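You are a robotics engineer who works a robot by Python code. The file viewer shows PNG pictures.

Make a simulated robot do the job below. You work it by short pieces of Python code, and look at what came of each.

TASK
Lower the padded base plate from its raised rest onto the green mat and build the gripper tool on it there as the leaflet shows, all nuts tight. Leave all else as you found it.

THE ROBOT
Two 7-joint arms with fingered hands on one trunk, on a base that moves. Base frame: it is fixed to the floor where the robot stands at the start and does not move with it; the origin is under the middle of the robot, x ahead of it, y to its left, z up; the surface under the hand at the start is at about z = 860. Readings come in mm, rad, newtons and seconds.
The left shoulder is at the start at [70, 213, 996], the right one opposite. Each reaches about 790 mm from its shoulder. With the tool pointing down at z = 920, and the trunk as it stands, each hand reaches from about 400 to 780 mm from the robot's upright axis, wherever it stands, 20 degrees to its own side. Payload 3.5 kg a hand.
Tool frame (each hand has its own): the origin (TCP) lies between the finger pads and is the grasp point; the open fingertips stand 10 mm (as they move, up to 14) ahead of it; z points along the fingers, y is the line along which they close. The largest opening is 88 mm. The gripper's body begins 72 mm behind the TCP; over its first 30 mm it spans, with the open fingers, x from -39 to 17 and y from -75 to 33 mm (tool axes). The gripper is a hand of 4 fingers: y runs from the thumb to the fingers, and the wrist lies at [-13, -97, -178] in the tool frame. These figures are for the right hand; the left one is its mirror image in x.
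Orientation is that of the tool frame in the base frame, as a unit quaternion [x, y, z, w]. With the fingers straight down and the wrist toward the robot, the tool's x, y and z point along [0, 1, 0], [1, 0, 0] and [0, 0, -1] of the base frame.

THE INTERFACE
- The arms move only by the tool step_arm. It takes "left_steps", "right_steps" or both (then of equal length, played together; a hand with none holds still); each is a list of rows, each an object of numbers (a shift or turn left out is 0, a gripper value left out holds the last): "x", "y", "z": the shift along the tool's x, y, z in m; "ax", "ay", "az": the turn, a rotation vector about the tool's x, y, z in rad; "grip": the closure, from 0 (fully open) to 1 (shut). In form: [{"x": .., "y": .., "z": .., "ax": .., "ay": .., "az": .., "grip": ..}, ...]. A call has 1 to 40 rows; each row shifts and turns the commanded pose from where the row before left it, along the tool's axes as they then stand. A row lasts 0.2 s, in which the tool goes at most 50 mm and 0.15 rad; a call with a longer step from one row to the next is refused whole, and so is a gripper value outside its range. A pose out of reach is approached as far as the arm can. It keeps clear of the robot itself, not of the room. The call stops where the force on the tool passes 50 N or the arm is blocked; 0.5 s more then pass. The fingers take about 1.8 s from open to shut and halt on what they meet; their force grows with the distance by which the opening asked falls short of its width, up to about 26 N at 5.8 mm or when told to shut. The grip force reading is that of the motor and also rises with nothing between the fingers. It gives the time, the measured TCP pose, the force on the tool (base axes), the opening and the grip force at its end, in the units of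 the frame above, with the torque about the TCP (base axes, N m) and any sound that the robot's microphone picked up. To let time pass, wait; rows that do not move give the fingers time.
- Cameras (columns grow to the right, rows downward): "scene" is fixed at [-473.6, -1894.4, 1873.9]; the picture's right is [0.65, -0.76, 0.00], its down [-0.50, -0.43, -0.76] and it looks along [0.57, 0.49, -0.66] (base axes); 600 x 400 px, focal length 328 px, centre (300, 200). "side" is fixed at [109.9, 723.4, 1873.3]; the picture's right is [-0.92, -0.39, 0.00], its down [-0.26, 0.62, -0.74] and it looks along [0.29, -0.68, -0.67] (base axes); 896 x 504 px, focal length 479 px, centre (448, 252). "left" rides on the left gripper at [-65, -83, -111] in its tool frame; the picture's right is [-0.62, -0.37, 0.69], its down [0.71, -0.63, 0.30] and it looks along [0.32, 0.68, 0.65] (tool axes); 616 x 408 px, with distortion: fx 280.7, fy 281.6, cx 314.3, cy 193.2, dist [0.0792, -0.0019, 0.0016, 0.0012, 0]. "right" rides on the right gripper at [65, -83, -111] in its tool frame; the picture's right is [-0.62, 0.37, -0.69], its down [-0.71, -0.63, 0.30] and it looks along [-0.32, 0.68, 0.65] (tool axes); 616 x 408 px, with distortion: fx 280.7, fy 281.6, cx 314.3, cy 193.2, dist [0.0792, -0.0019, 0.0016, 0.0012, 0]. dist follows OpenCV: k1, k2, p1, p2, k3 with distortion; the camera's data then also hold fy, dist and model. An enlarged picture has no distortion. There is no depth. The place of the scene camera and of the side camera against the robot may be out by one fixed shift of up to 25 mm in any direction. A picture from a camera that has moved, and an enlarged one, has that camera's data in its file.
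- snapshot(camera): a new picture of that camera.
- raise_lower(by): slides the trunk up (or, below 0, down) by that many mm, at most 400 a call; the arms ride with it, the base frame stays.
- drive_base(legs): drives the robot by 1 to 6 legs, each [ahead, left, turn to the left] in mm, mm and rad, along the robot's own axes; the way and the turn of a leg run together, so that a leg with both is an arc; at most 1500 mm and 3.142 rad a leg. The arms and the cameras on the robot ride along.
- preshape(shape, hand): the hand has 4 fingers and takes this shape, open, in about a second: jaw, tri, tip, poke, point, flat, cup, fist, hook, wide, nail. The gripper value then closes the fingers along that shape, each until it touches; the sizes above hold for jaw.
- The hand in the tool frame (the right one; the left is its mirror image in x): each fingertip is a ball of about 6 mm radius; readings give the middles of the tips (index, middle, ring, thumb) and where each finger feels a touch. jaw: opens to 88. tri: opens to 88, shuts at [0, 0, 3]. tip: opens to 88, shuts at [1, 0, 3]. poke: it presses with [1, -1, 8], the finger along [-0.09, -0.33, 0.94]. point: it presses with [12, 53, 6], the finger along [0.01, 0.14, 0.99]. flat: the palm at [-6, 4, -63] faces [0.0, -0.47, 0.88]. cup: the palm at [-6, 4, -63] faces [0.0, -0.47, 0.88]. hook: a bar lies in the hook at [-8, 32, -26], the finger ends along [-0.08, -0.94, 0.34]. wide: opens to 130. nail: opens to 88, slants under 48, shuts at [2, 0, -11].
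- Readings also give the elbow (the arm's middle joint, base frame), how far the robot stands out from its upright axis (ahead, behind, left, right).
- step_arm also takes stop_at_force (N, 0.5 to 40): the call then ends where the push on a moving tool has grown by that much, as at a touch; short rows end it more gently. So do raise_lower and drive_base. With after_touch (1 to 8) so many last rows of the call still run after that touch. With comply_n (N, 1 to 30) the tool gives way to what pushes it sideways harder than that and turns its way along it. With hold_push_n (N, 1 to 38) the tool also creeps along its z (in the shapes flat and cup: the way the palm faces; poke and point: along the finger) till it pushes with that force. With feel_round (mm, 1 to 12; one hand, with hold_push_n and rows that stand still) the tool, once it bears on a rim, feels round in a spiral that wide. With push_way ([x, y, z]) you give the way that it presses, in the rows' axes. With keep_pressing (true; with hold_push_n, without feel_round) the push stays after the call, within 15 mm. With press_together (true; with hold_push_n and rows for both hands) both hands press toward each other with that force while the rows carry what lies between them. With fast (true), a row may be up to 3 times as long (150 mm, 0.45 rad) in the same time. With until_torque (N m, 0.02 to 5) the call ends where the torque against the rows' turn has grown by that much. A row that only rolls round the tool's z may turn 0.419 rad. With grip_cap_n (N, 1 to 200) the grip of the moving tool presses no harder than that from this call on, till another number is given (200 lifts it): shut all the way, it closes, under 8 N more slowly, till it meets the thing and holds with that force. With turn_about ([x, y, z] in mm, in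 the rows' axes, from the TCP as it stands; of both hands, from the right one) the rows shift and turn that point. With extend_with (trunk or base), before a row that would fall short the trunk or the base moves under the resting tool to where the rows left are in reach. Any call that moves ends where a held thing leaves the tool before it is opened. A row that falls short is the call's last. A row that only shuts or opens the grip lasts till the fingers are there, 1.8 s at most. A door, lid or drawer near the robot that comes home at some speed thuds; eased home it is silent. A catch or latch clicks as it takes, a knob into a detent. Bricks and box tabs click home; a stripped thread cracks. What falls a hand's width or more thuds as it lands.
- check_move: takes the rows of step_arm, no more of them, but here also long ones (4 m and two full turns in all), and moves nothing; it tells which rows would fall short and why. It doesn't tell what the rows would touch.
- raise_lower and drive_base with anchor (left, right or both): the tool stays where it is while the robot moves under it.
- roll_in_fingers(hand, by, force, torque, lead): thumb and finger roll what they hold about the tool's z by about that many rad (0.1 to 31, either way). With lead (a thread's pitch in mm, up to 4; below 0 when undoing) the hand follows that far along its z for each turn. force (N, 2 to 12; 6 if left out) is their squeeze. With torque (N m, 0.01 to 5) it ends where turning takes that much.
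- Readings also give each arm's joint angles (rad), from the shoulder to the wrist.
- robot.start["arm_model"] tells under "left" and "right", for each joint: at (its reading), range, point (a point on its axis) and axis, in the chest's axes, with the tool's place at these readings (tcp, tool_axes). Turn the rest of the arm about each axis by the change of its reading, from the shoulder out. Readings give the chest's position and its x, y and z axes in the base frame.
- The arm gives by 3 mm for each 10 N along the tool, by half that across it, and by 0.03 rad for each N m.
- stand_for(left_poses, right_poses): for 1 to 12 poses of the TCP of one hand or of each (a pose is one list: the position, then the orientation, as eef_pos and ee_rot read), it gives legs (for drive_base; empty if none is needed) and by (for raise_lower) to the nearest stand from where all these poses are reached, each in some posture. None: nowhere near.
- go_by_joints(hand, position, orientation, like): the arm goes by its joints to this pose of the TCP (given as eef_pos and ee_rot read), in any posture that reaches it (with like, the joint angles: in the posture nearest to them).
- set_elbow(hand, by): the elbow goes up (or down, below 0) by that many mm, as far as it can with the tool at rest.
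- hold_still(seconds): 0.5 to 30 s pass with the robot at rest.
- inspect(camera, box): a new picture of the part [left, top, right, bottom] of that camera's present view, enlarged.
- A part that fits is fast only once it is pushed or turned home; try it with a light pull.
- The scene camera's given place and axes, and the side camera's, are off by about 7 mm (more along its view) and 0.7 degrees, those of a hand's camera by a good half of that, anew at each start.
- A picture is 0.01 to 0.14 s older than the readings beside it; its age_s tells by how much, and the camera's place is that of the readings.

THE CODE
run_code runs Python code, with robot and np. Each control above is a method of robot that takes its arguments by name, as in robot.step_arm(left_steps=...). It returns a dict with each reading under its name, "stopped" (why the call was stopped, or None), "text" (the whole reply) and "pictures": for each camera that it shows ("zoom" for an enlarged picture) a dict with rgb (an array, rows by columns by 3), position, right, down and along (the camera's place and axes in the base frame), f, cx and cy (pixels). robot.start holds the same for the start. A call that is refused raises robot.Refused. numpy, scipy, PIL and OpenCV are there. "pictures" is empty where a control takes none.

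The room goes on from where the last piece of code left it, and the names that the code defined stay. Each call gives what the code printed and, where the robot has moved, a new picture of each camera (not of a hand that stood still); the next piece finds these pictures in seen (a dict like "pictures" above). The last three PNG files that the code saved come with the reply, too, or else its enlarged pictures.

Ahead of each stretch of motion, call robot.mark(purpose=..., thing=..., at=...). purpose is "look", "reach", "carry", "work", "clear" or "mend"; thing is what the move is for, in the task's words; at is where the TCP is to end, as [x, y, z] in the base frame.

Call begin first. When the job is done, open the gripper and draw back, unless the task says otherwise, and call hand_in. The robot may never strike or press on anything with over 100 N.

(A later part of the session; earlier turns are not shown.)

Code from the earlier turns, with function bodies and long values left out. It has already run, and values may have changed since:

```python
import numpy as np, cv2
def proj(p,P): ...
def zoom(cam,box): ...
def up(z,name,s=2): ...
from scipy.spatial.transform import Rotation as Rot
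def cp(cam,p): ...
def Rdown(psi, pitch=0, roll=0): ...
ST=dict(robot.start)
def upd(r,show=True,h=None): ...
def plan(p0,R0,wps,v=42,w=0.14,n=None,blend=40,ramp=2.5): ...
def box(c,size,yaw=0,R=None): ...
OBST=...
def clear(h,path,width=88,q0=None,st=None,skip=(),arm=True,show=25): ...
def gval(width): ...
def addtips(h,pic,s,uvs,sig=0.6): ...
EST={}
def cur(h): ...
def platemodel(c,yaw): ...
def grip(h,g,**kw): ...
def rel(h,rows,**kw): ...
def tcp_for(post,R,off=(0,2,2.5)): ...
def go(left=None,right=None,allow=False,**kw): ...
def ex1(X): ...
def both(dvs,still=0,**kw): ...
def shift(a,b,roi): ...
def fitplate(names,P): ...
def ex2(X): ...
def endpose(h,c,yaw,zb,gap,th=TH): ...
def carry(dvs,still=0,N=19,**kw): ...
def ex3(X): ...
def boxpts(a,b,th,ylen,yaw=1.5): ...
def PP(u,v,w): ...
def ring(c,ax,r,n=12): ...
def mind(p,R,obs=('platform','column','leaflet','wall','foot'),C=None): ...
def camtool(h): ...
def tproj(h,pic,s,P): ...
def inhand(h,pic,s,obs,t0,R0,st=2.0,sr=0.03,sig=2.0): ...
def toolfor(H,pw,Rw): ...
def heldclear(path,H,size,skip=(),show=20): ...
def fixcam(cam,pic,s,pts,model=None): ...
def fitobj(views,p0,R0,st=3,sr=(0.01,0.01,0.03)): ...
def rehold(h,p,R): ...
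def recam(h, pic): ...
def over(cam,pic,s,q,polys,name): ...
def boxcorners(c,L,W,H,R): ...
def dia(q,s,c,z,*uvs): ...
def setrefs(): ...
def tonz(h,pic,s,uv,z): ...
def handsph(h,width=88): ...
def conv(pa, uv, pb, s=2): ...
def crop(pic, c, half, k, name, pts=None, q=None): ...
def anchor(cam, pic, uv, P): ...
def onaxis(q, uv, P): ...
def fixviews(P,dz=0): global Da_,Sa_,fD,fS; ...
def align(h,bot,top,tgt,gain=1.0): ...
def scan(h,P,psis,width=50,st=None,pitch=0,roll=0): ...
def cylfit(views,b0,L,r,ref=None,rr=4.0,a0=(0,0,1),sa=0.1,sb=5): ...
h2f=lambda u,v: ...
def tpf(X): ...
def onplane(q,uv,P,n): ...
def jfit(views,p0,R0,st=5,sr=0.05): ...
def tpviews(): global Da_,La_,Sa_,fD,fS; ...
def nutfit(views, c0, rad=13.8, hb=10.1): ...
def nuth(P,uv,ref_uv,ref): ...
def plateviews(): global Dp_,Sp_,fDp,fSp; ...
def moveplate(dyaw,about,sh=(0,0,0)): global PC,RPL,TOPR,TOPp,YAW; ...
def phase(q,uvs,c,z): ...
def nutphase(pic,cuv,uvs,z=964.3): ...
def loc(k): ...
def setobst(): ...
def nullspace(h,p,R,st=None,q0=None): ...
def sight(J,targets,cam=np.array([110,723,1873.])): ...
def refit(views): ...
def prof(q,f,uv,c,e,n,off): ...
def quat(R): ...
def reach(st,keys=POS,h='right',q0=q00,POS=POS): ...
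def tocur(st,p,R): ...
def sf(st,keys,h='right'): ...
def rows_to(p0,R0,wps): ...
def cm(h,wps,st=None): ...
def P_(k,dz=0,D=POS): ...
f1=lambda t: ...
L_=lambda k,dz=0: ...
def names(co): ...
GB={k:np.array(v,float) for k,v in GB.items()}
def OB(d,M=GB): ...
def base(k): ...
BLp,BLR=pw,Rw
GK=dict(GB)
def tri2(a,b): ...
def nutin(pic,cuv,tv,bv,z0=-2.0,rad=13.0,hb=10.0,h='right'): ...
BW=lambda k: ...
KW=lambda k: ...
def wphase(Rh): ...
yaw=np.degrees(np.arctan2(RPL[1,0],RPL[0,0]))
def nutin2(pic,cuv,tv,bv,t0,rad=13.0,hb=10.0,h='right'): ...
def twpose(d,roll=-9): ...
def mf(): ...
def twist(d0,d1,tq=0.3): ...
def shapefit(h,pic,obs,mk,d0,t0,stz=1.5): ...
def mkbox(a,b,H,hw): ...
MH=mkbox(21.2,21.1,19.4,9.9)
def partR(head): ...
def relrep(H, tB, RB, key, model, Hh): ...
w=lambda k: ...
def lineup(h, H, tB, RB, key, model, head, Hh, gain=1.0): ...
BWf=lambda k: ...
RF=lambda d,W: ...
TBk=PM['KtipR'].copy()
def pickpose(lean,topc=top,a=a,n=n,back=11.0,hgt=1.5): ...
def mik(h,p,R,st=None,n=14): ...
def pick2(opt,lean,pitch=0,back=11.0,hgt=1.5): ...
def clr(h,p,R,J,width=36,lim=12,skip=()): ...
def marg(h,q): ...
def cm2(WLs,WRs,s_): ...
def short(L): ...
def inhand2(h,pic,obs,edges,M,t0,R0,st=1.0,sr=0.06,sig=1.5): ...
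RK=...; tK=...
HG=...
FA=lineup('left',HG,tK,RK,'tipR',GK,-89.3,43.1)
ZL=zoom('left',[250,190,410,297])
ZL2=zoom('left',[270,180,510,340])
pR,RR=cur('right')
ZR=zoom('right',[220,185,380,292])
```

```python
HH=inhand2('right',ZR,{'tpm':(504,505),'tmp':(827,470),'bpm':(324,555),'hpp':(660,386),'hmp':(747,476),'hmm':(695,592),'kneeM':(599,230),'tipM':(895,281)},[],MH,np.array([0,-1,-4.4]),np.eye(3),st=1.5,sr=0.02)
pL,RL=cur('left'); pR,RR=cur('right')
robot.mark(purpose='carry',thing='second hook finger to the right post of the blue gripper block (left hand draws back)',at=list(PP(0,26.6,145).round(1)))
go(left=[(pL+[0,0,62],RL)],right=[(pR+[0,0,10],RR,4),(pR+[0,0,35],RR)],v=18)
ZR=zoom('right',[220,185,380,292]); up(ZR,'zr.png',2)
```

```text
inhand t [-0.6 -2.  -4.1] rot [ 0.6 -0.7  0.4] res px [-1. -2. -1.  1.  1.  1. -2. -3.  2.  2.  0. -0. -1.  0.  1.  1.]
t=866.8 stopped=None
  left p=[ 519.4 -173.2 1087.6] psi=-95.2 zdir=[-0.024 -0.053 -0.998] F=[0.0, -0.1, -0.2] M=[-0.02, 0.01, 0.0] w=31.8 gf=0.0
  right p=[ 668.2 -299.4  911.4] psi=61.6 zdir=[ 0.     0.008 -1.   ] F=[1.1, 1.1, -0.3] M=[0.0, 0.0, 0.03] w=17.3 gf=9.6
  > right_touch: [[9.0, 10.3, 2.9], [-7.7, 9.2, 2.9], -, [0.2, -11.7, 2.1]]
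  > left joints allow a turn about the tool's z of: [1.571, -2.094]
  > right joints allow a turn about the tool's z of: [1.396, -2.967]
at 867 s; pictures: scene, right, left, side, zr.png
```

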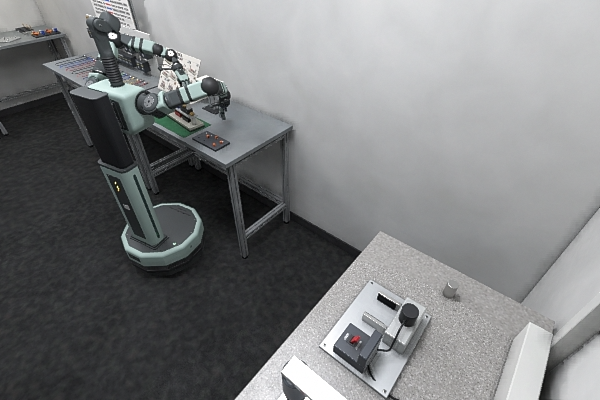

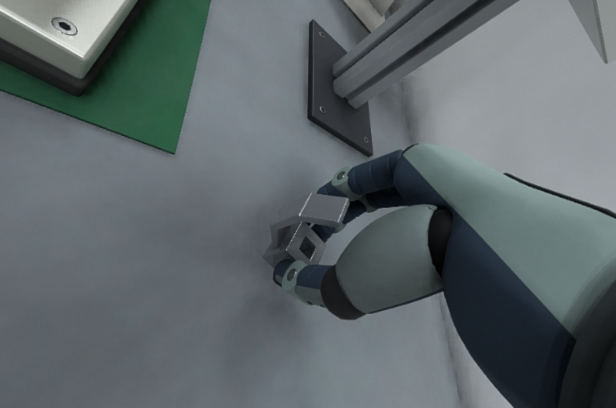

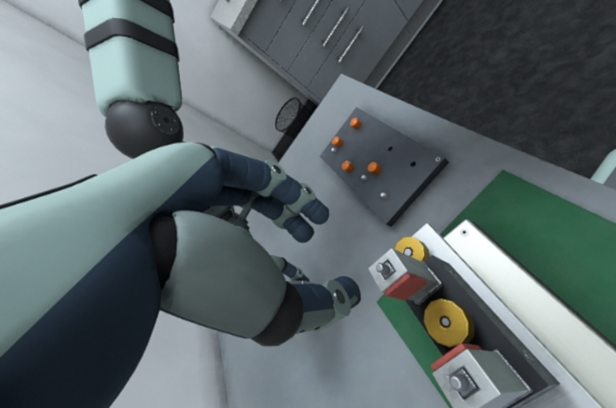

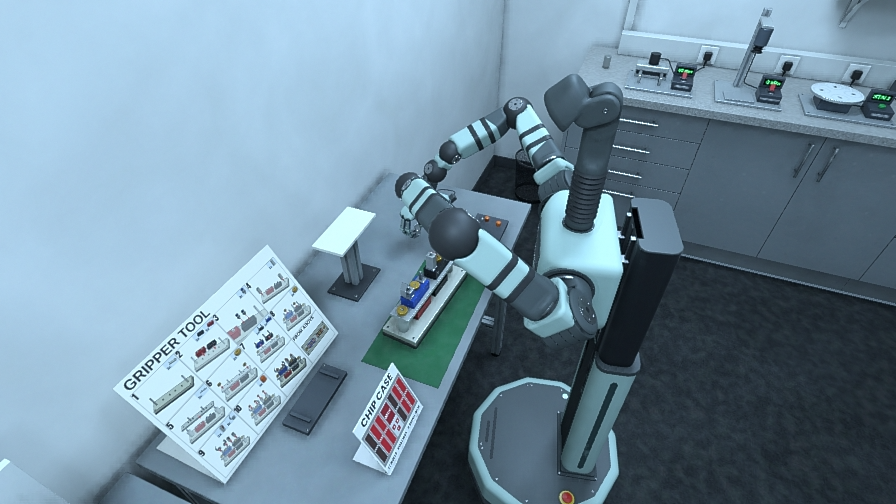

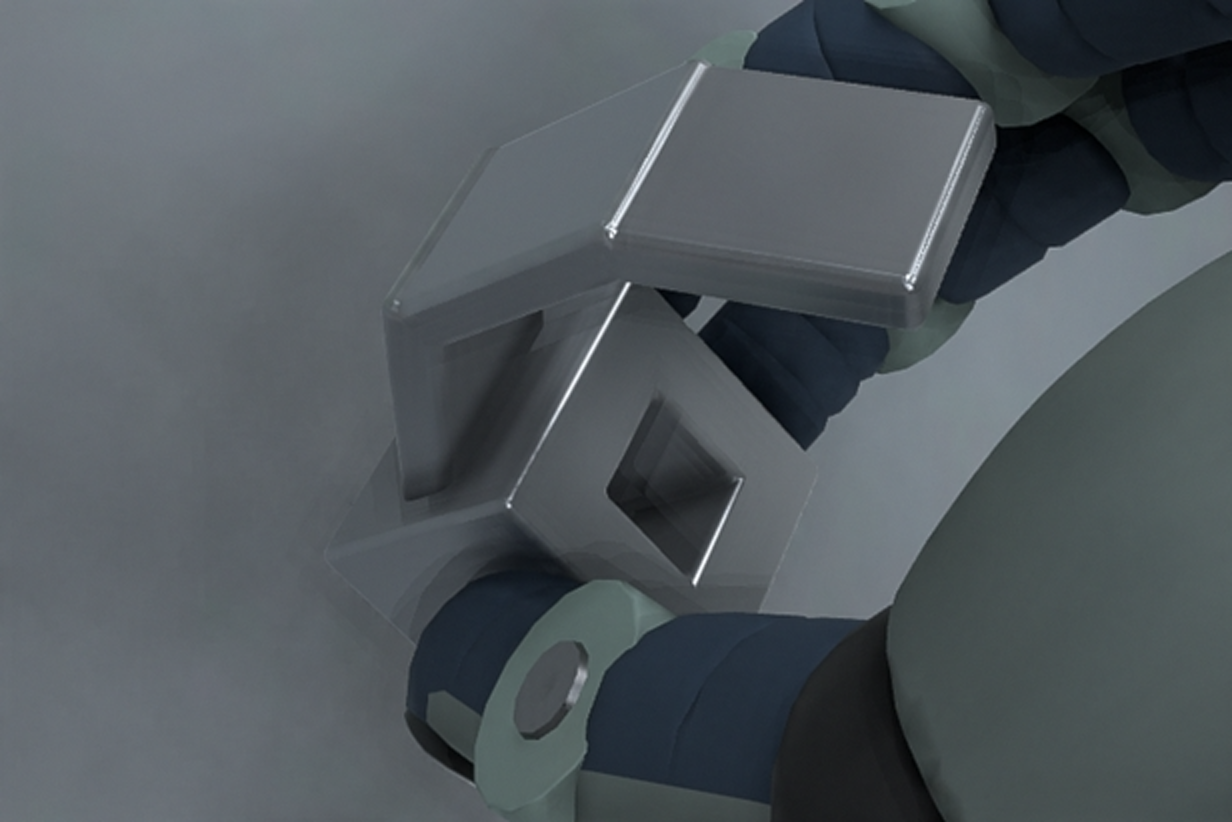

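```python
HH=inhand2('right',ZR,{'tpm':(508,507),'tmp':(821,469),'bpm':(321,555),'hpp':(659,388),'hmp':(745,476),'hmm':(695,590),'kneeM':(612,233),'tipM':(909,285)},[],MH,HH[0],HH[1],st=1.0,sr=0.03)
print(ST['right_fingertips'],ST['right_touch'])
for tp in ST['right_fingertips']: print((HH[1].T@(np.array(tp)-HH[0])).round(1))
# other views of the grip
P=np.array(ST['right_eef_pos']); fixviews(P,0)
uv=proj(cp('left',seen['left']),P); print(uv); ZL=zoom('left',[uv[0]-50,uv[1]-34,uv[0]+50,uv[1]+34]); up(ZL,'zl.png',1.5)
```

```text
inhand t [-0.8 -1.7 -3.7] rot [ 0.9  1.2 -0.5] res px [-1. -3. -0.  1.  2.  2. -2. -5.  1.  2. -0.  1. -1.  1.  1.  1.]
[[8.5, 14.8, 2.6], [-6.9, 14.7, 4.4], [-21.2, -3.9, -54.5], [-0.1, -15.5, 2.4]] [[9.0, 10.3, 2.9], [-7.7, 9.2, 2.9], None, [0.2, -11.7, 2.1]]
[ 9.3 16.7  6. ]
[-6.2 16.6  7.7]
[-19.9  -3.5 -50.9]
[  0.7 -13.6   6.5]
[303.72903221 294.94079536]
at 867 s; pictures: s.png, d.png, zl.png
```

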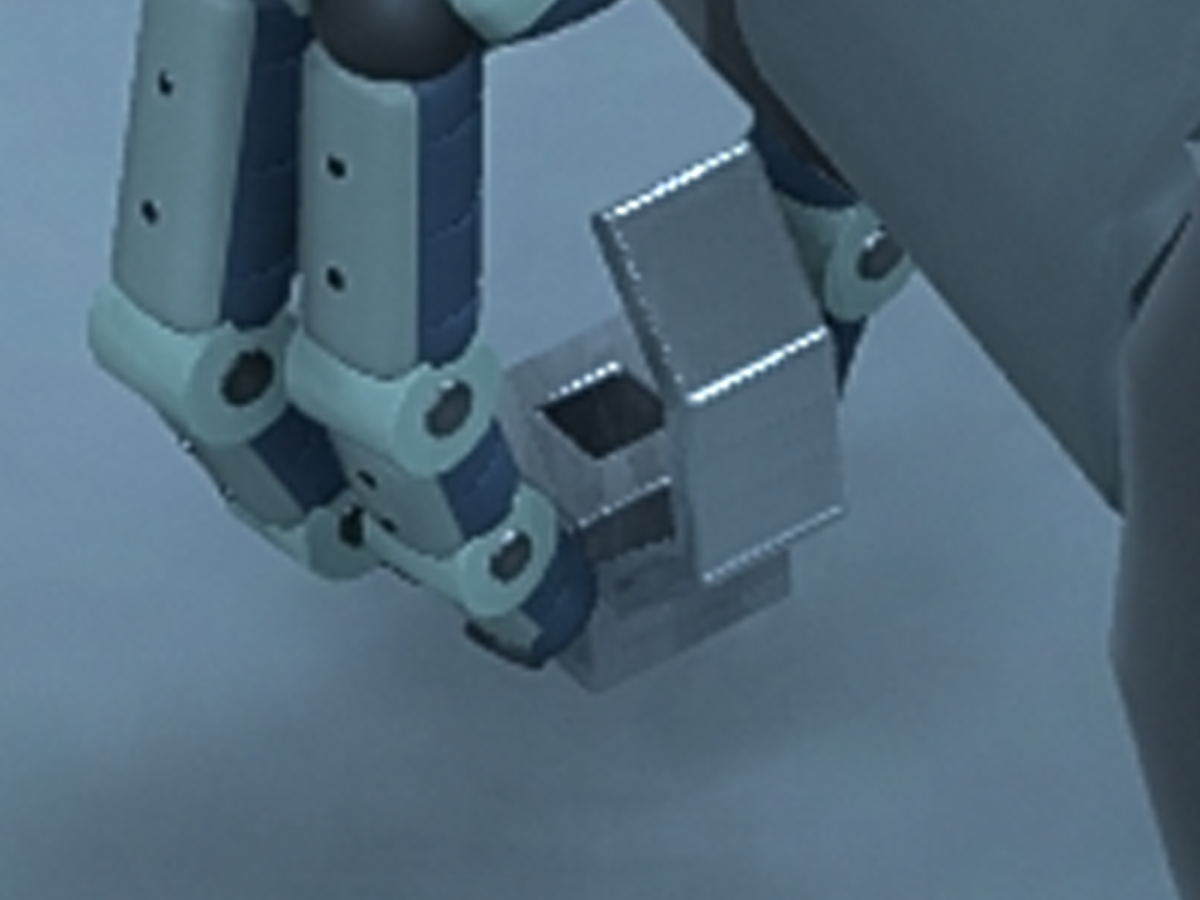

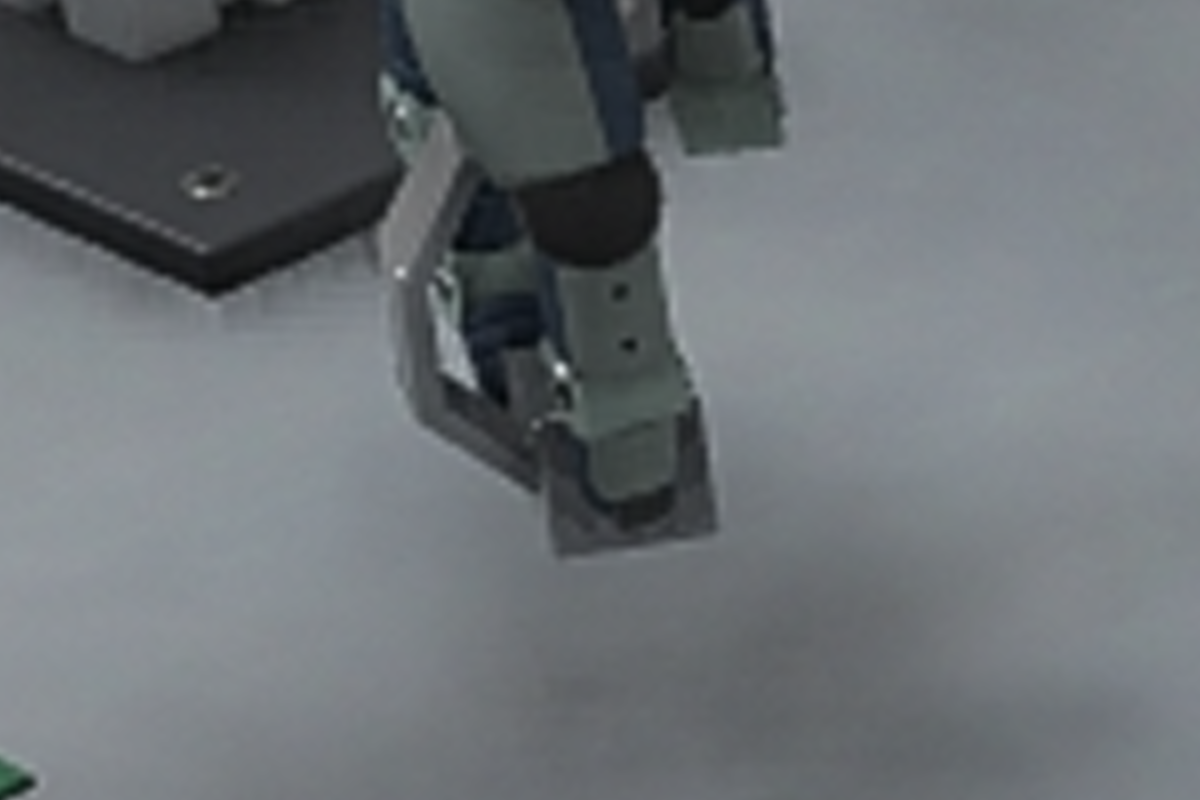

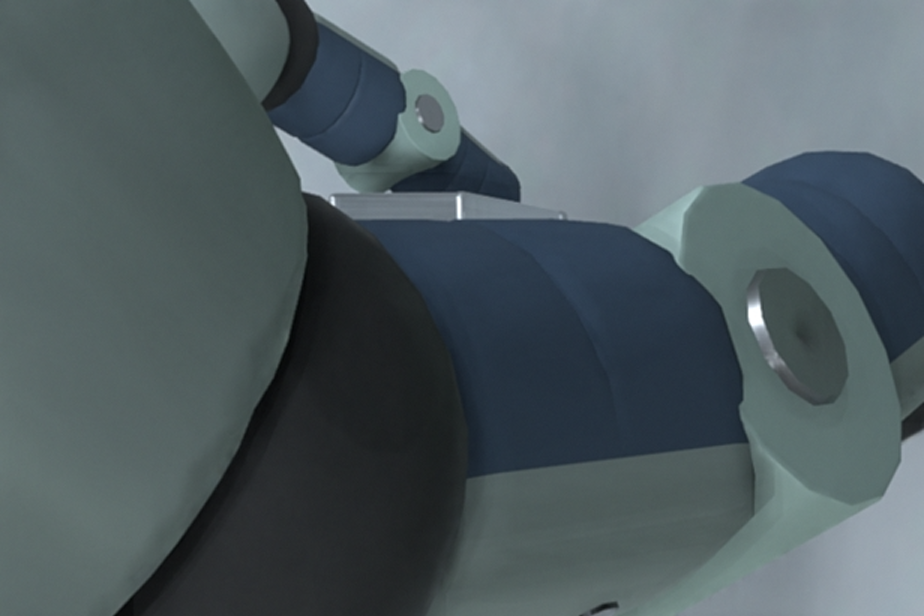

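```python
robot.mark(purpose='mend',thing='second hook finger, to centre the grip',at=list(pR.round(1)))
go(right=[(pR+[0,0,6],RR)],v=14)
r=go(right=[(pR+[0,0,-2.5],RR)],v=1.8,stop_at_force=2,allow=True)
grip('right',gval(31))
ZR=zoom('right',[220,185,380,292]); up(ZR,'zr.png',2)
```

```text
t=867.9 stopped=None
  right p=[ 667.7 -299.   882.8] psi=61.6 zdir=[-0.003  0.011 -1.   ] F=[-0.4, 0.2, -0.9] M=[0.03, -0.02, 0.0] w=17.3 gf=10.2
  > right_touch: [[7.2, 10.6, 2.9], [-7.1, 10.2, 3.0], -, [0.2, -11.6, 2.5]]
  > right joints allow a turn about the tool's z of: [1.396, -2.793]
t=870.0 stopped=stopped in row 7 (right hand): the force on the tool changed by as much as was asked; the commanded pose now lies on the row's line, as far along as the tool got
  right p=[ 668.9 -299.9  876.3] psi=61.6 zdir=[-0.001  0.013 -1.   ] F=[0.1, -0.1, -0.3] M=[-0.02, -0.05, 0.02] w=17.3 gf=10.5
  > right_touch: [[7.1, 10.3, 2.9], [-6.9, 10.2, 3.1], -, [-0.5, -11.9, 2.0]]
  > right joints allow a turn about the tool's z of: [1.396, -2.793]
  > stopped in row 7 (right hand): the force on the tool changed by as much as was asked; the commanded pose now lies on the row's line, as far along as the tool got
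  est reset [ 0.7 -3.7  2.5]
t=871.4 stopped=None
  right p=[ 668.8 -299.5  876.2] psi=61.6 zdir=[-0.003  0.011 -1.   ] F=[0.4, -0.2, -0.2] M=[-0.01, 0.01, 0.01] w=29.0 gf=0.0
  > left_mean force: [-0.05, 0.09, -0.18]
  > right_mean force: [-0.21, 0.2, 0.11]
  > right joints allow a turn about the tool's z of: [1.396, -2.793]
  tips [[8.5, 20.8, 3.7], [-6.9, 21.3, 3.9], [-21.5, -5.6, -47.5], [0.0, -22.1, 3.0]]
at 871 s; pictures: scene, right, side, zr.png
```

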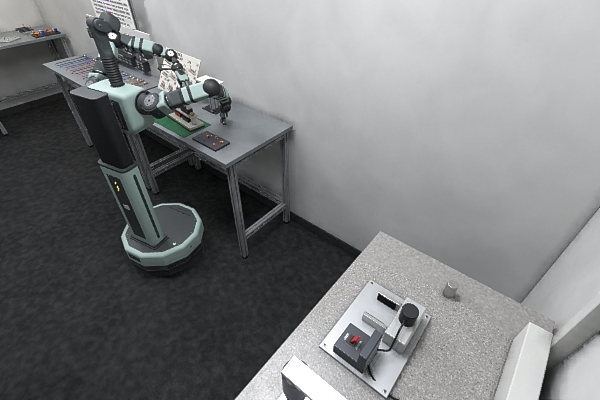

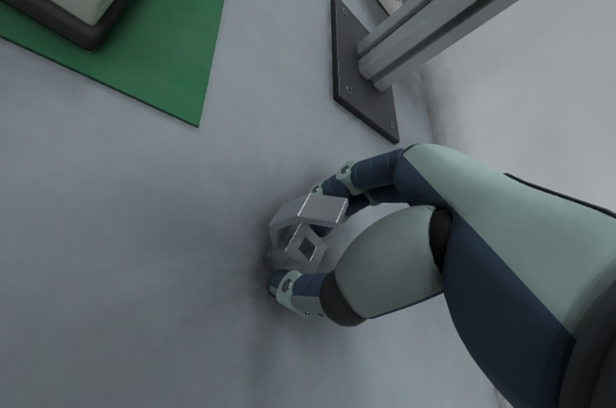

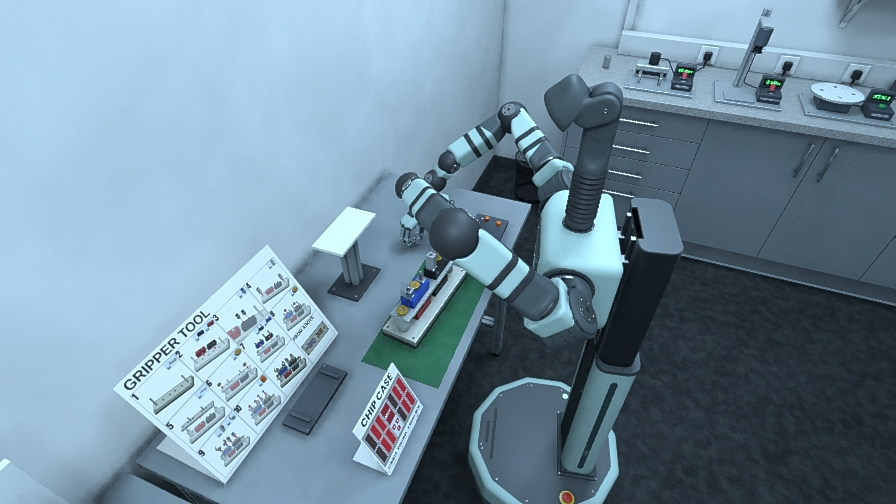

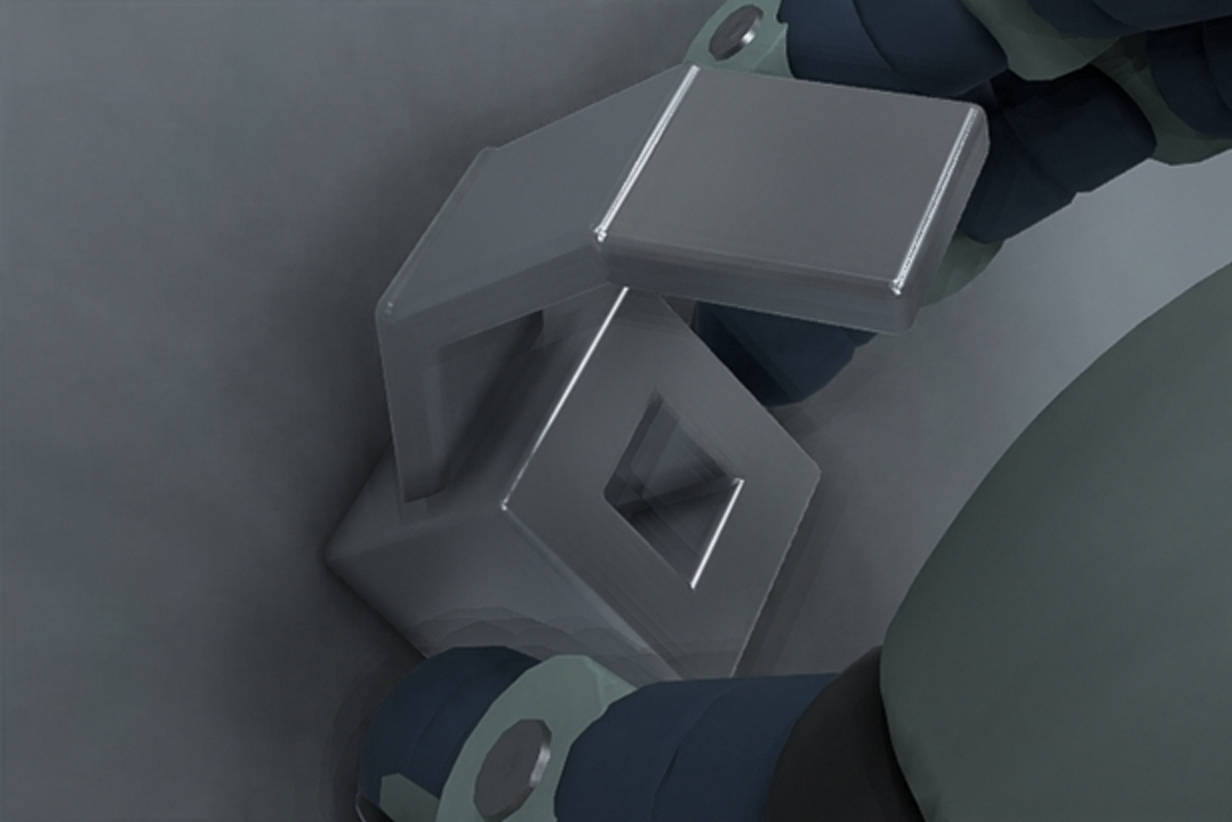

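```python
tH,RH=inhand2('right',ZR,{'tpm':(502,508),'tmp':(824,471),'bpm':(321,557),'hpp':(657,388),'hmp':(745,478),'hmm':(693,594),'kneeM':(600,237),'tipM':(897,290)},[],MH,np.array([-0.7,-2,-4.2]),np.eye(3),st=1.0,sr=0.02)
pR,RR=cur('right'); pr_=pR+RR@(tH-np.array([0.6,-0.4,-4.6]))
pL,RL=cur('left')
WL=[(np.array([545,100,1105.]),Rdown(-75),80),(np.array([520,330,1100.]),Rdown(-25),60),(np.array([480,450,1065.]),Rdown(5))]
pl=plan(*cur('left'),WL,v=42); clear('left',pl,width=32,show=35); print(len(pl))
robot.mark(purpose='clear',thing='left hand drawn back (right hand centres on the second hook finger)',at=[480,450,1065])
go(left=WL,right=[(pr_,RR)],v=42)
ZR=zoom('right',[220,185,380,292]); up(ZR,'zr.png',2)
```

```text
inhand t [-0.6 -2.2 -4. ] rot [ 0.5 -0.2  0. ] res px [-0. -1. -1.  1.  1.  1. -1. -3.  1.  2. -0. -0. -1.  0.  1.  0.]
left ikerr 0.2 {}
19
t=876.3 stopped=None
  left p=[ 480.6  451.1 1065.3] psi=5.1 zdir=[-0.001 -0.001 -1.   ] F=[0.1, 0.3, 0.6] M=[0.02, -0.02, 0.01] w=31.8 gf=0.2
  right p=[ 668.4 -301.6  875.7] psi=61.6 zdir=[-0.002  0.009 -1.   ] F=[0.1, -0.2, 0.1] M=[0.02, -0.01, -0.03] w=29.3 gf=0.0
  > left joints allow a turn about the tool's z of: [1.396, -2.269]
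  > right joints allow a turn about the tool's z of: [4.712, -2.967]
at 876 s; pictures: scene, left, side, zr.png
```

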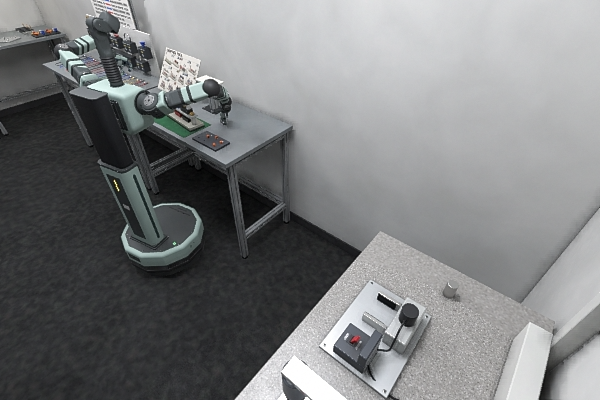

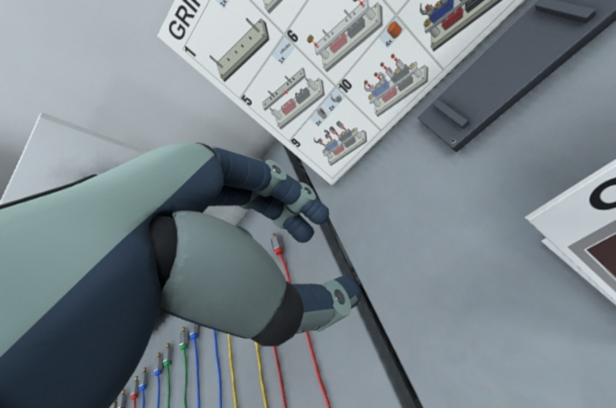

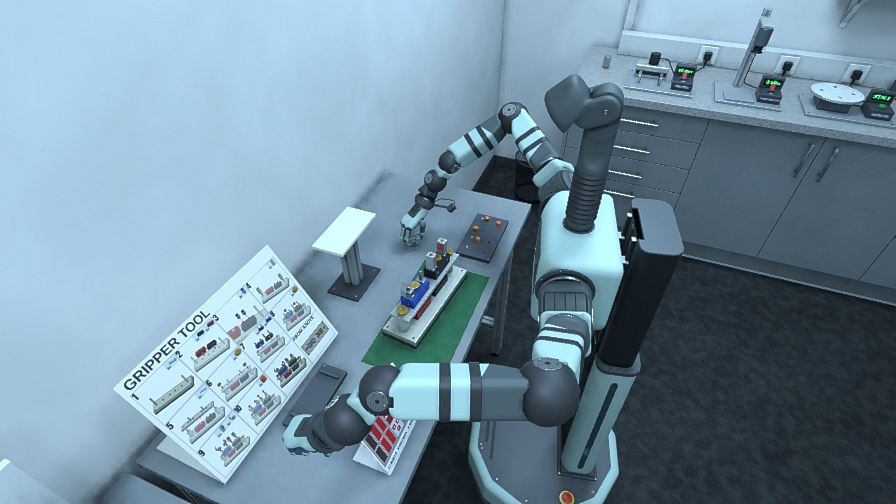

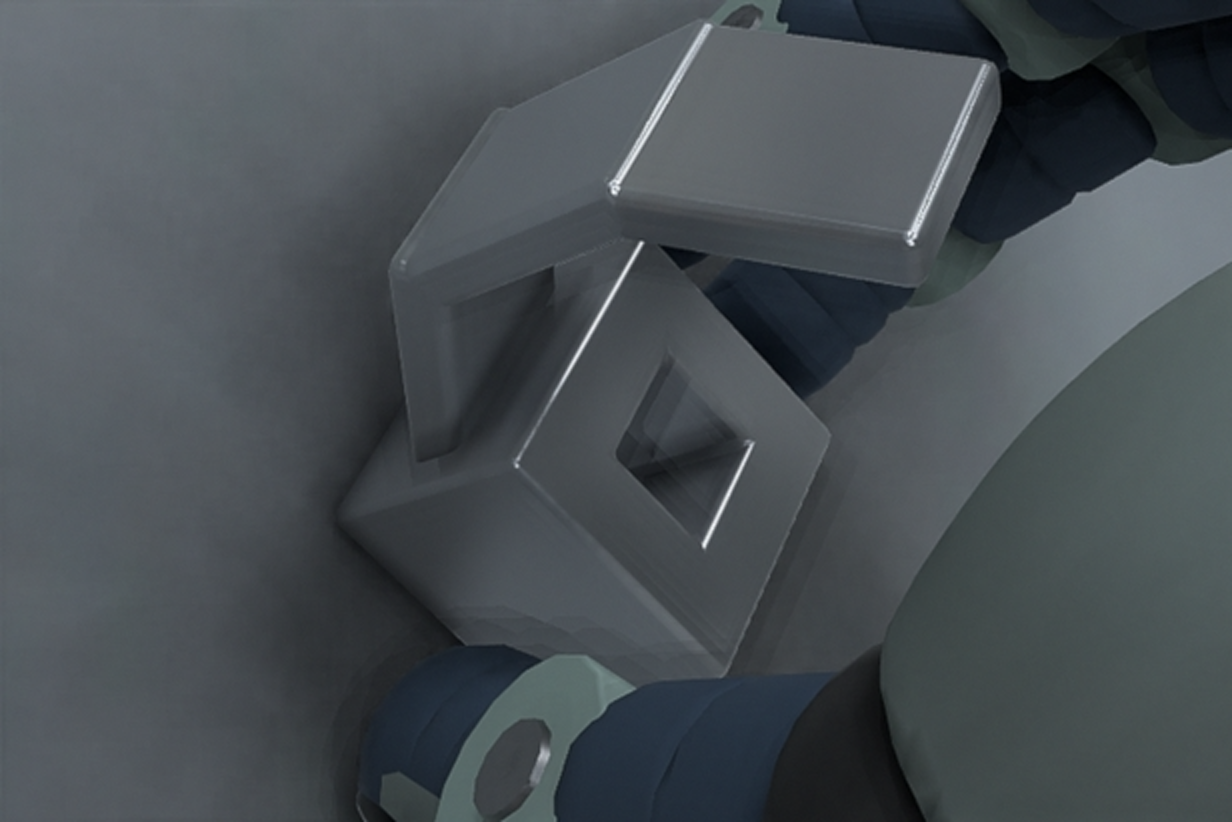

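```python
tH,RH=inhand2('right',ZR,{'tpm':(515,464),'tmp':(833,434),'tmm':(725,677),'bpm':(333,516),'hpp':(670,347),'hmp':(755,439),'hmm':(704,554),'kneeM':(615,189),'tipM':(912,239)},[],MH,np.array([0.6,-0.4,-4.6]),np.eye(3),st=1.0,sr=0.02)
assert -0.1<tH[0]<1.2
grip('right',gval(10),grip_cap_n=10)
pR,RR=cur('right')
robot.mark(purpose='carry',thing='second hook finger to the right post of the blue gripper block',at=list(PP(0,26.6,145).round(1)))
go(right=[(pR+[0,0,10],RR,4),(pR+[0,0,35],RR)],v=14)
print(ST['right_fingertips'])
ZR=zoom('right',[220,185,380,292]); fixviews(np.array(ST['right_eef_pos']),0); up(ZR,'zr.png',2)
```

```text
inhand t [ 0.7  0.  -5.1] rot [ 0.5 -0.1  0.2] res px [-1. -1. -0.  1.  1. -1.  1.  1. -3. -2.  2.  2. -0. -1. -1. -0.  1.  1.]
t=877.6 stopped=None
  right p=[ 668.4 -301.3  875.5] psi=61.6 zdir=[-0.002  0.009 -1.   ] F=[0.3, 0.1, -0.8] M=[-0.01, 0.0, 0.01] w=17.6 gf=10.0
  > left_mean force: [0.1, 0.11, -0.19]
  > right_mean force: [-0.11, 0.05, -0.02]
  > right_touch: [[5.9, 9.8, 3.4], [-7.1, 10.5, 2.6], -, [-0.5, -11.8, 1.8]]
  > right joints allow a turn about the tool's z of: [4.712, -2.967]
  tips [[6.4, 13.5, 3.3], [-7.1, 14.6, 3.2], [-21.3, -7.2, -49.3], [-0.6, -15.5, 1.5]]
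t=879.0 stopped=None
  right p=[ 667.3 -300.2  910.3] psi=61.6 zdir=[-0.002  0.009 -1.   ] F=[-0.2, 1.1, -0.8] M=[-0.01, -0.04, -0.01] w=16.8 gf=9.7
  > right_touch: [[7.2, 10.0, 3.2], [-7.8, 9.0, 2.5], -, [-0.4, -12.1, 3.7]]
  > right joints allow a turn about the tool's z of: [4.712, -2.967]
[[6.4, 13.5, 3.3], [-8.2, 13.3, 3.0], [-21.3, -4.6, -54.6], [0.0, -17.1, 1.4]]
at 879 s; pictures: scene, right, side, s.png, d.png, zr.png
```

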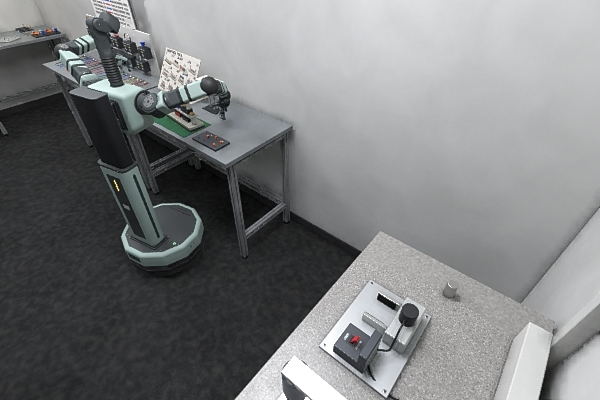

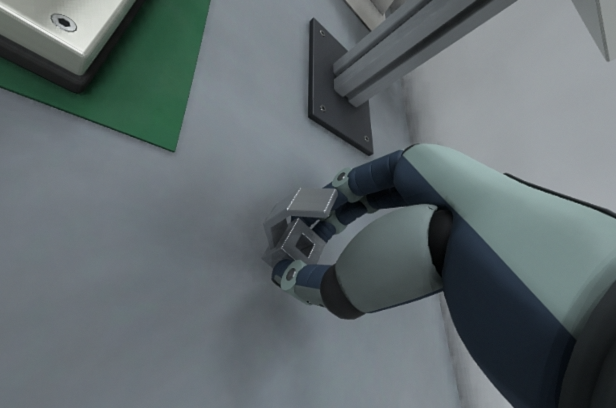

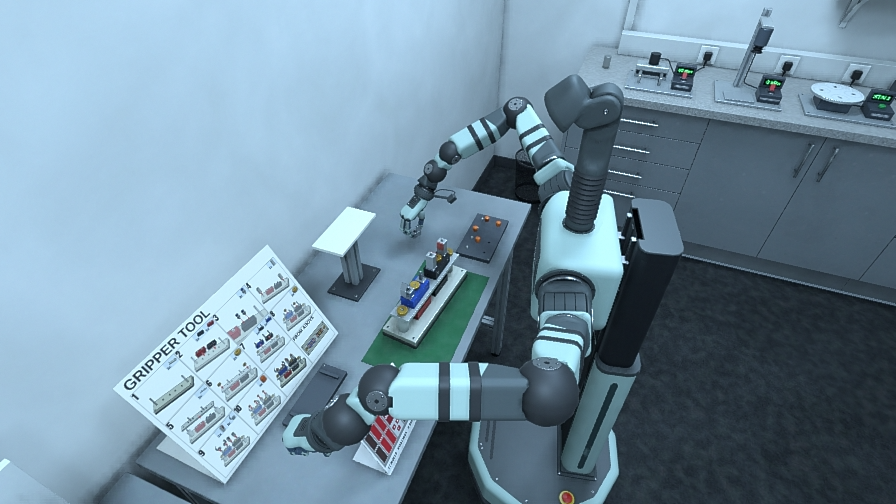

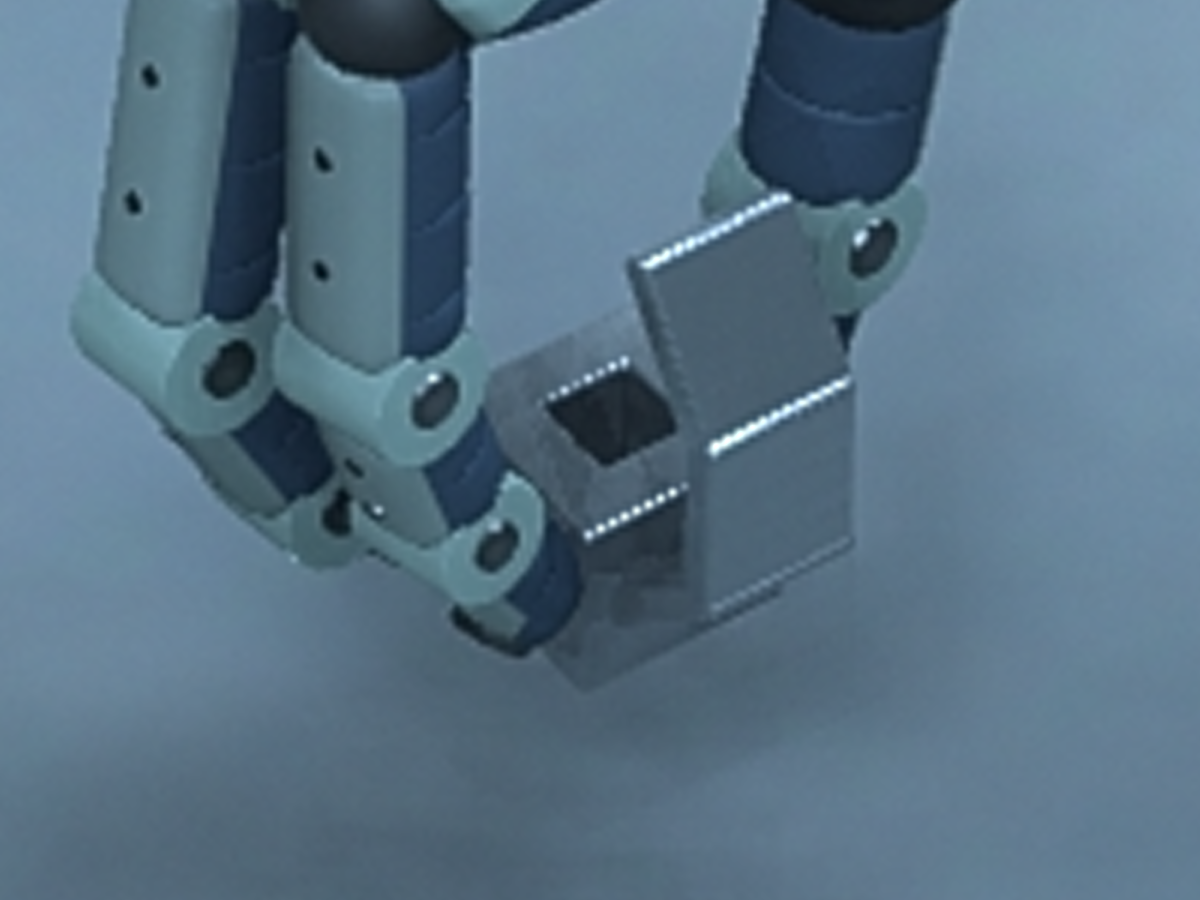

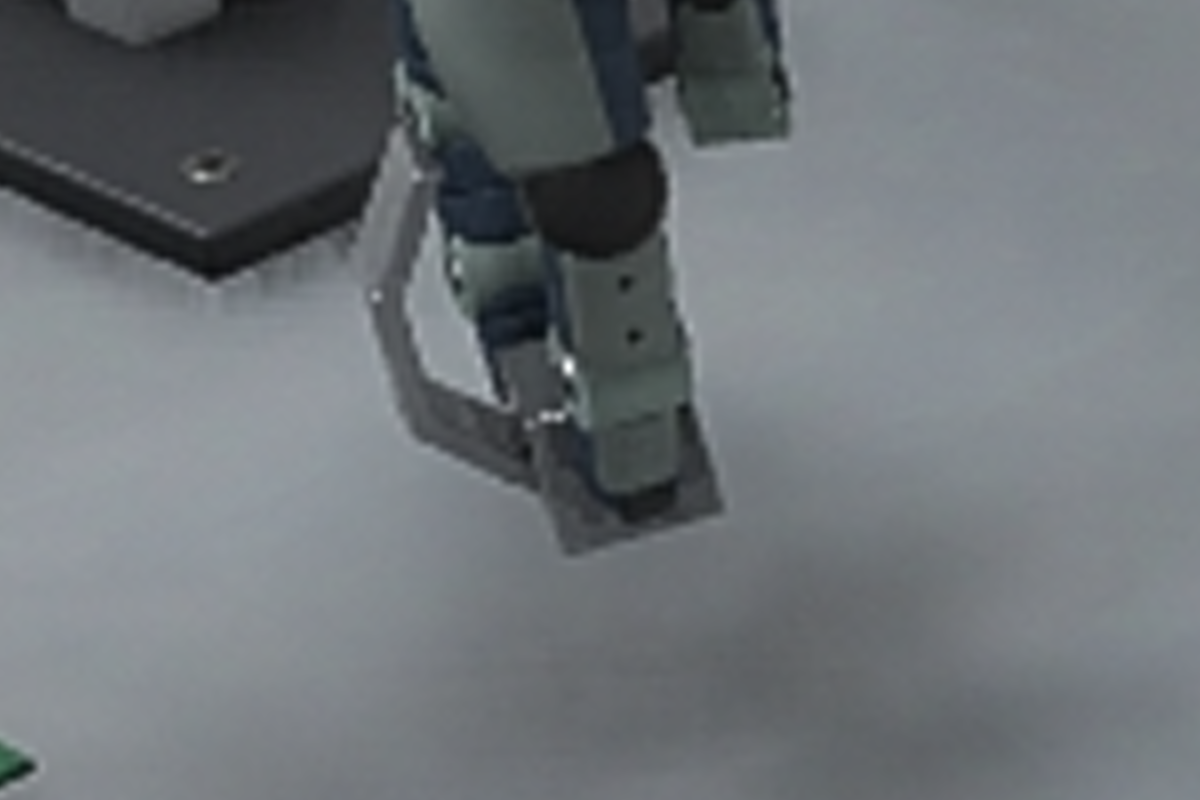

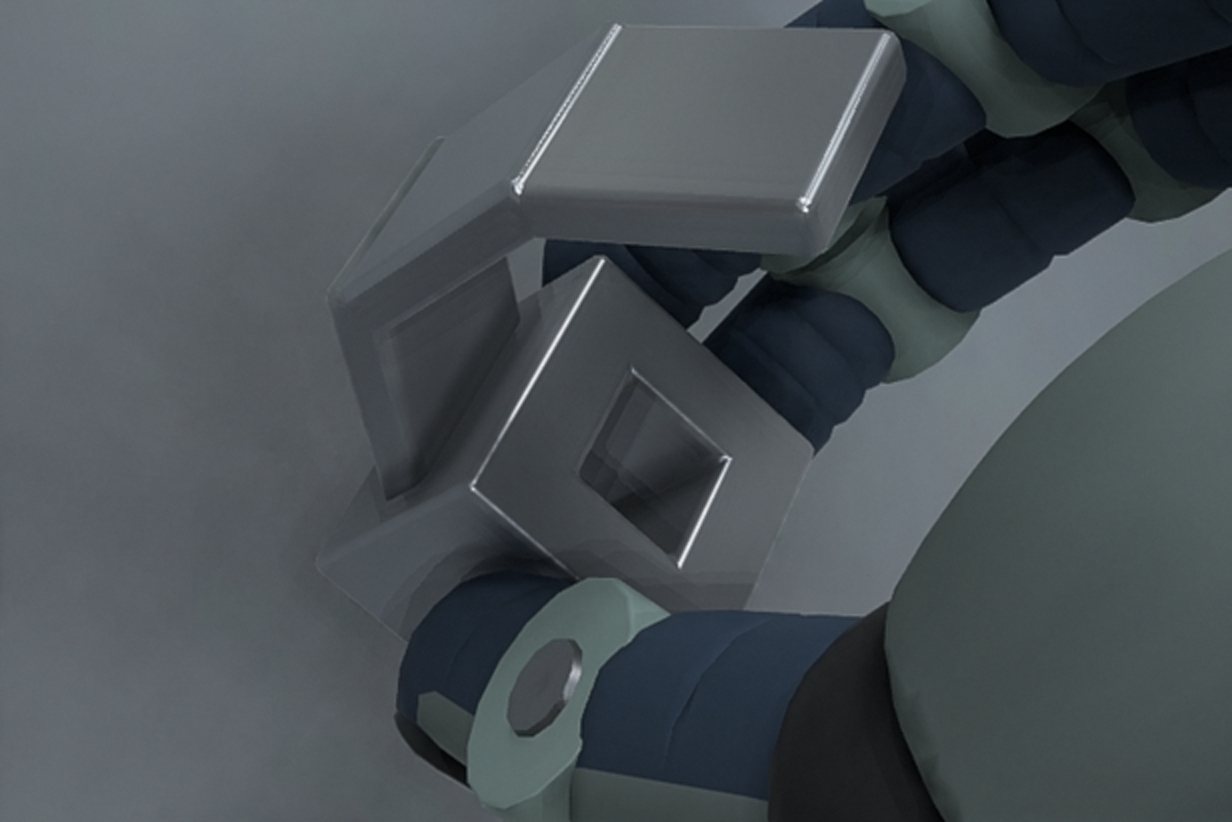

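```python
HH=inhand2('right',ZR,{'tpm':(471,488),'tmp':(817,452),'tpp':(602,254),'bpm':(314,565),'hpp':(632,366),'hmp':(733,456),'hmm':(679,572),'hpm':(573,476),'kneeM':(517,187),'tipM':(804,207)},[],MH,np.array([1,-1.5,-4.8]),Rot.from_euler('y',-6,degrees=True).as_matrix(),st=1.5,sr=0.08)
print(np.degrees(Rot.from_matrix(HH[1]).as_rotvec()).round(1))
for tp in [(6.7,13.5,3.2),(-7.7,13.5,3),(0,-16.5,1.8)]: print((HH[1].T@(np.array(tp)-HH[0])).round(1))
TBr=BLp+BLR@GB['tipR']; yawB=-3.9
pB,RBt=toolfor(HH,TBr+[0,0,19.4+8],Rdown(yawB+180)); print(pB,RBt[:,2])
pR,RR=cur('right')
WR=[(pR+[-15,15,130],Rdown(72),60),(np.array([590,-160,1090.]),Rdown(125),50),(pB+[18,-8,42],RBt,22),(pB,RBt)]
pr=plan(*cur('right'),WR,v=28,w=0.12); q=clear('right',pr+plan(pB,RBt,[(pB-[0,0,37],RBt)],v=10),width=22,show=25); print(len(pr),q.round(2))
heldclear(pr,(HH[0]+HH[1]@[7,0,19.4],HH[1]@np.diag([1,-1,-1.])),(36,22,50),show=25)
print(f1(cm('right',[w[:2] for w in WR]+[(pB-[0,0,39],RBt)])))
```

```text
inhand t [ 1.6 -2.3 -4.3] rot [ 1.5 -1.2  0.5] res px [-2. -1. -0. -2.  2.  1.  1.  0. -1. -0.  0.  2.  1. -1. -2.  0.  0.  1.
  1. -1.]
[ 1.5 -7.2  0.4]
[ 6.  16.   6.4]
[-8.3 16.1  8. ]
[ -0.9 -14.    6.7]
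[ 523.40424125  -55.77107311 1036.16044248] [-0.03455    -0.12356585 -0.99173473]
right ikerr 0.2 {'studL': (20, 'tip', 28), 'blueG': (9, 'tip', 28), 'BtipR': (4, 'tip', 25), 'nutB': (7, 'tip', 28)}
23 [ 2.22 -0.08  0.66  1.36  0.1  -1.48 -2.27]
held {'BtipR': (9, 22), 'KtipL': (23, 20), 'sA': (19, 21)}
every row is in reach
at 879 s; pictures: scene, side
```

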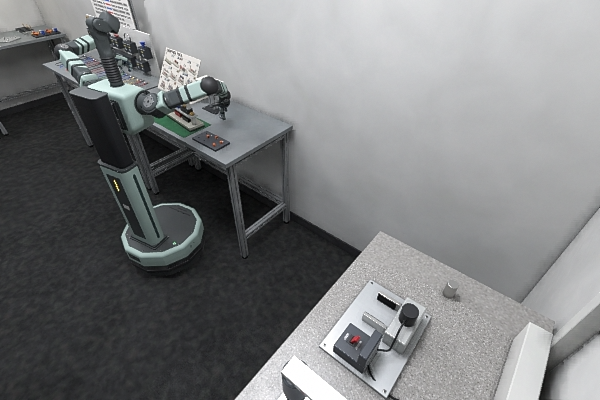

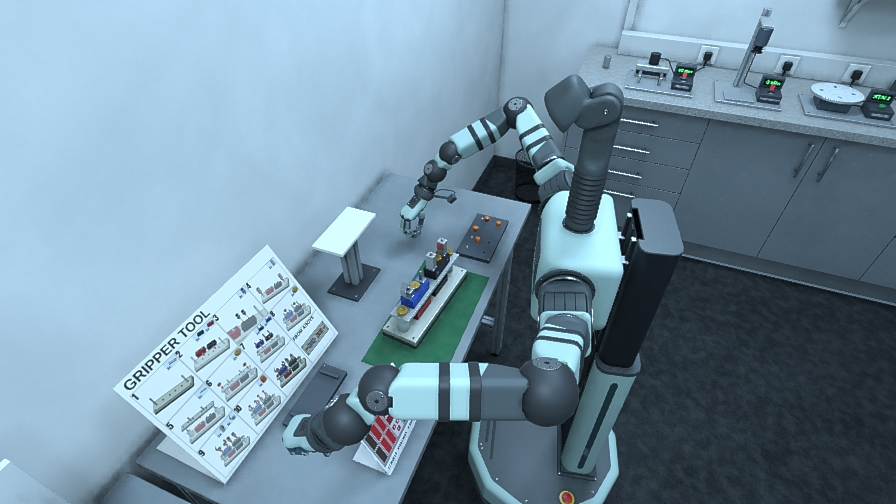

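```python
robot.mark(purpose='carry',thing='second hook finger to the right post of the blue gripper block',at=list(pB.round(1)))
go(right=WR,v=28,w=0.12)
ZR=zoom('right',[170,165,410,325])
fixviews(TBr,10); up(ZR,'zr.png',2)
```

```text
t=884.7 stopped=None
  right p=[ 523.5  -54.3 1035.2] psi=176.3 zdir=[-0.035 -0.129 -0.991] F=[-0.9, 0.1, -0.6] M=[0.03, -0.02, 0.01] w=16.3 gf=10.2
  > right_touch: [[7.3, 9.2, 2.5], [-6.3, 10.7, 2.8], -, [1.0, -11.5, 3.4]]
  > right joints allow a turn about the tool's z of: [3.316, -0.524]
at 885 s; pictures: scene, right, side, s.png, d.png, zr.png
```

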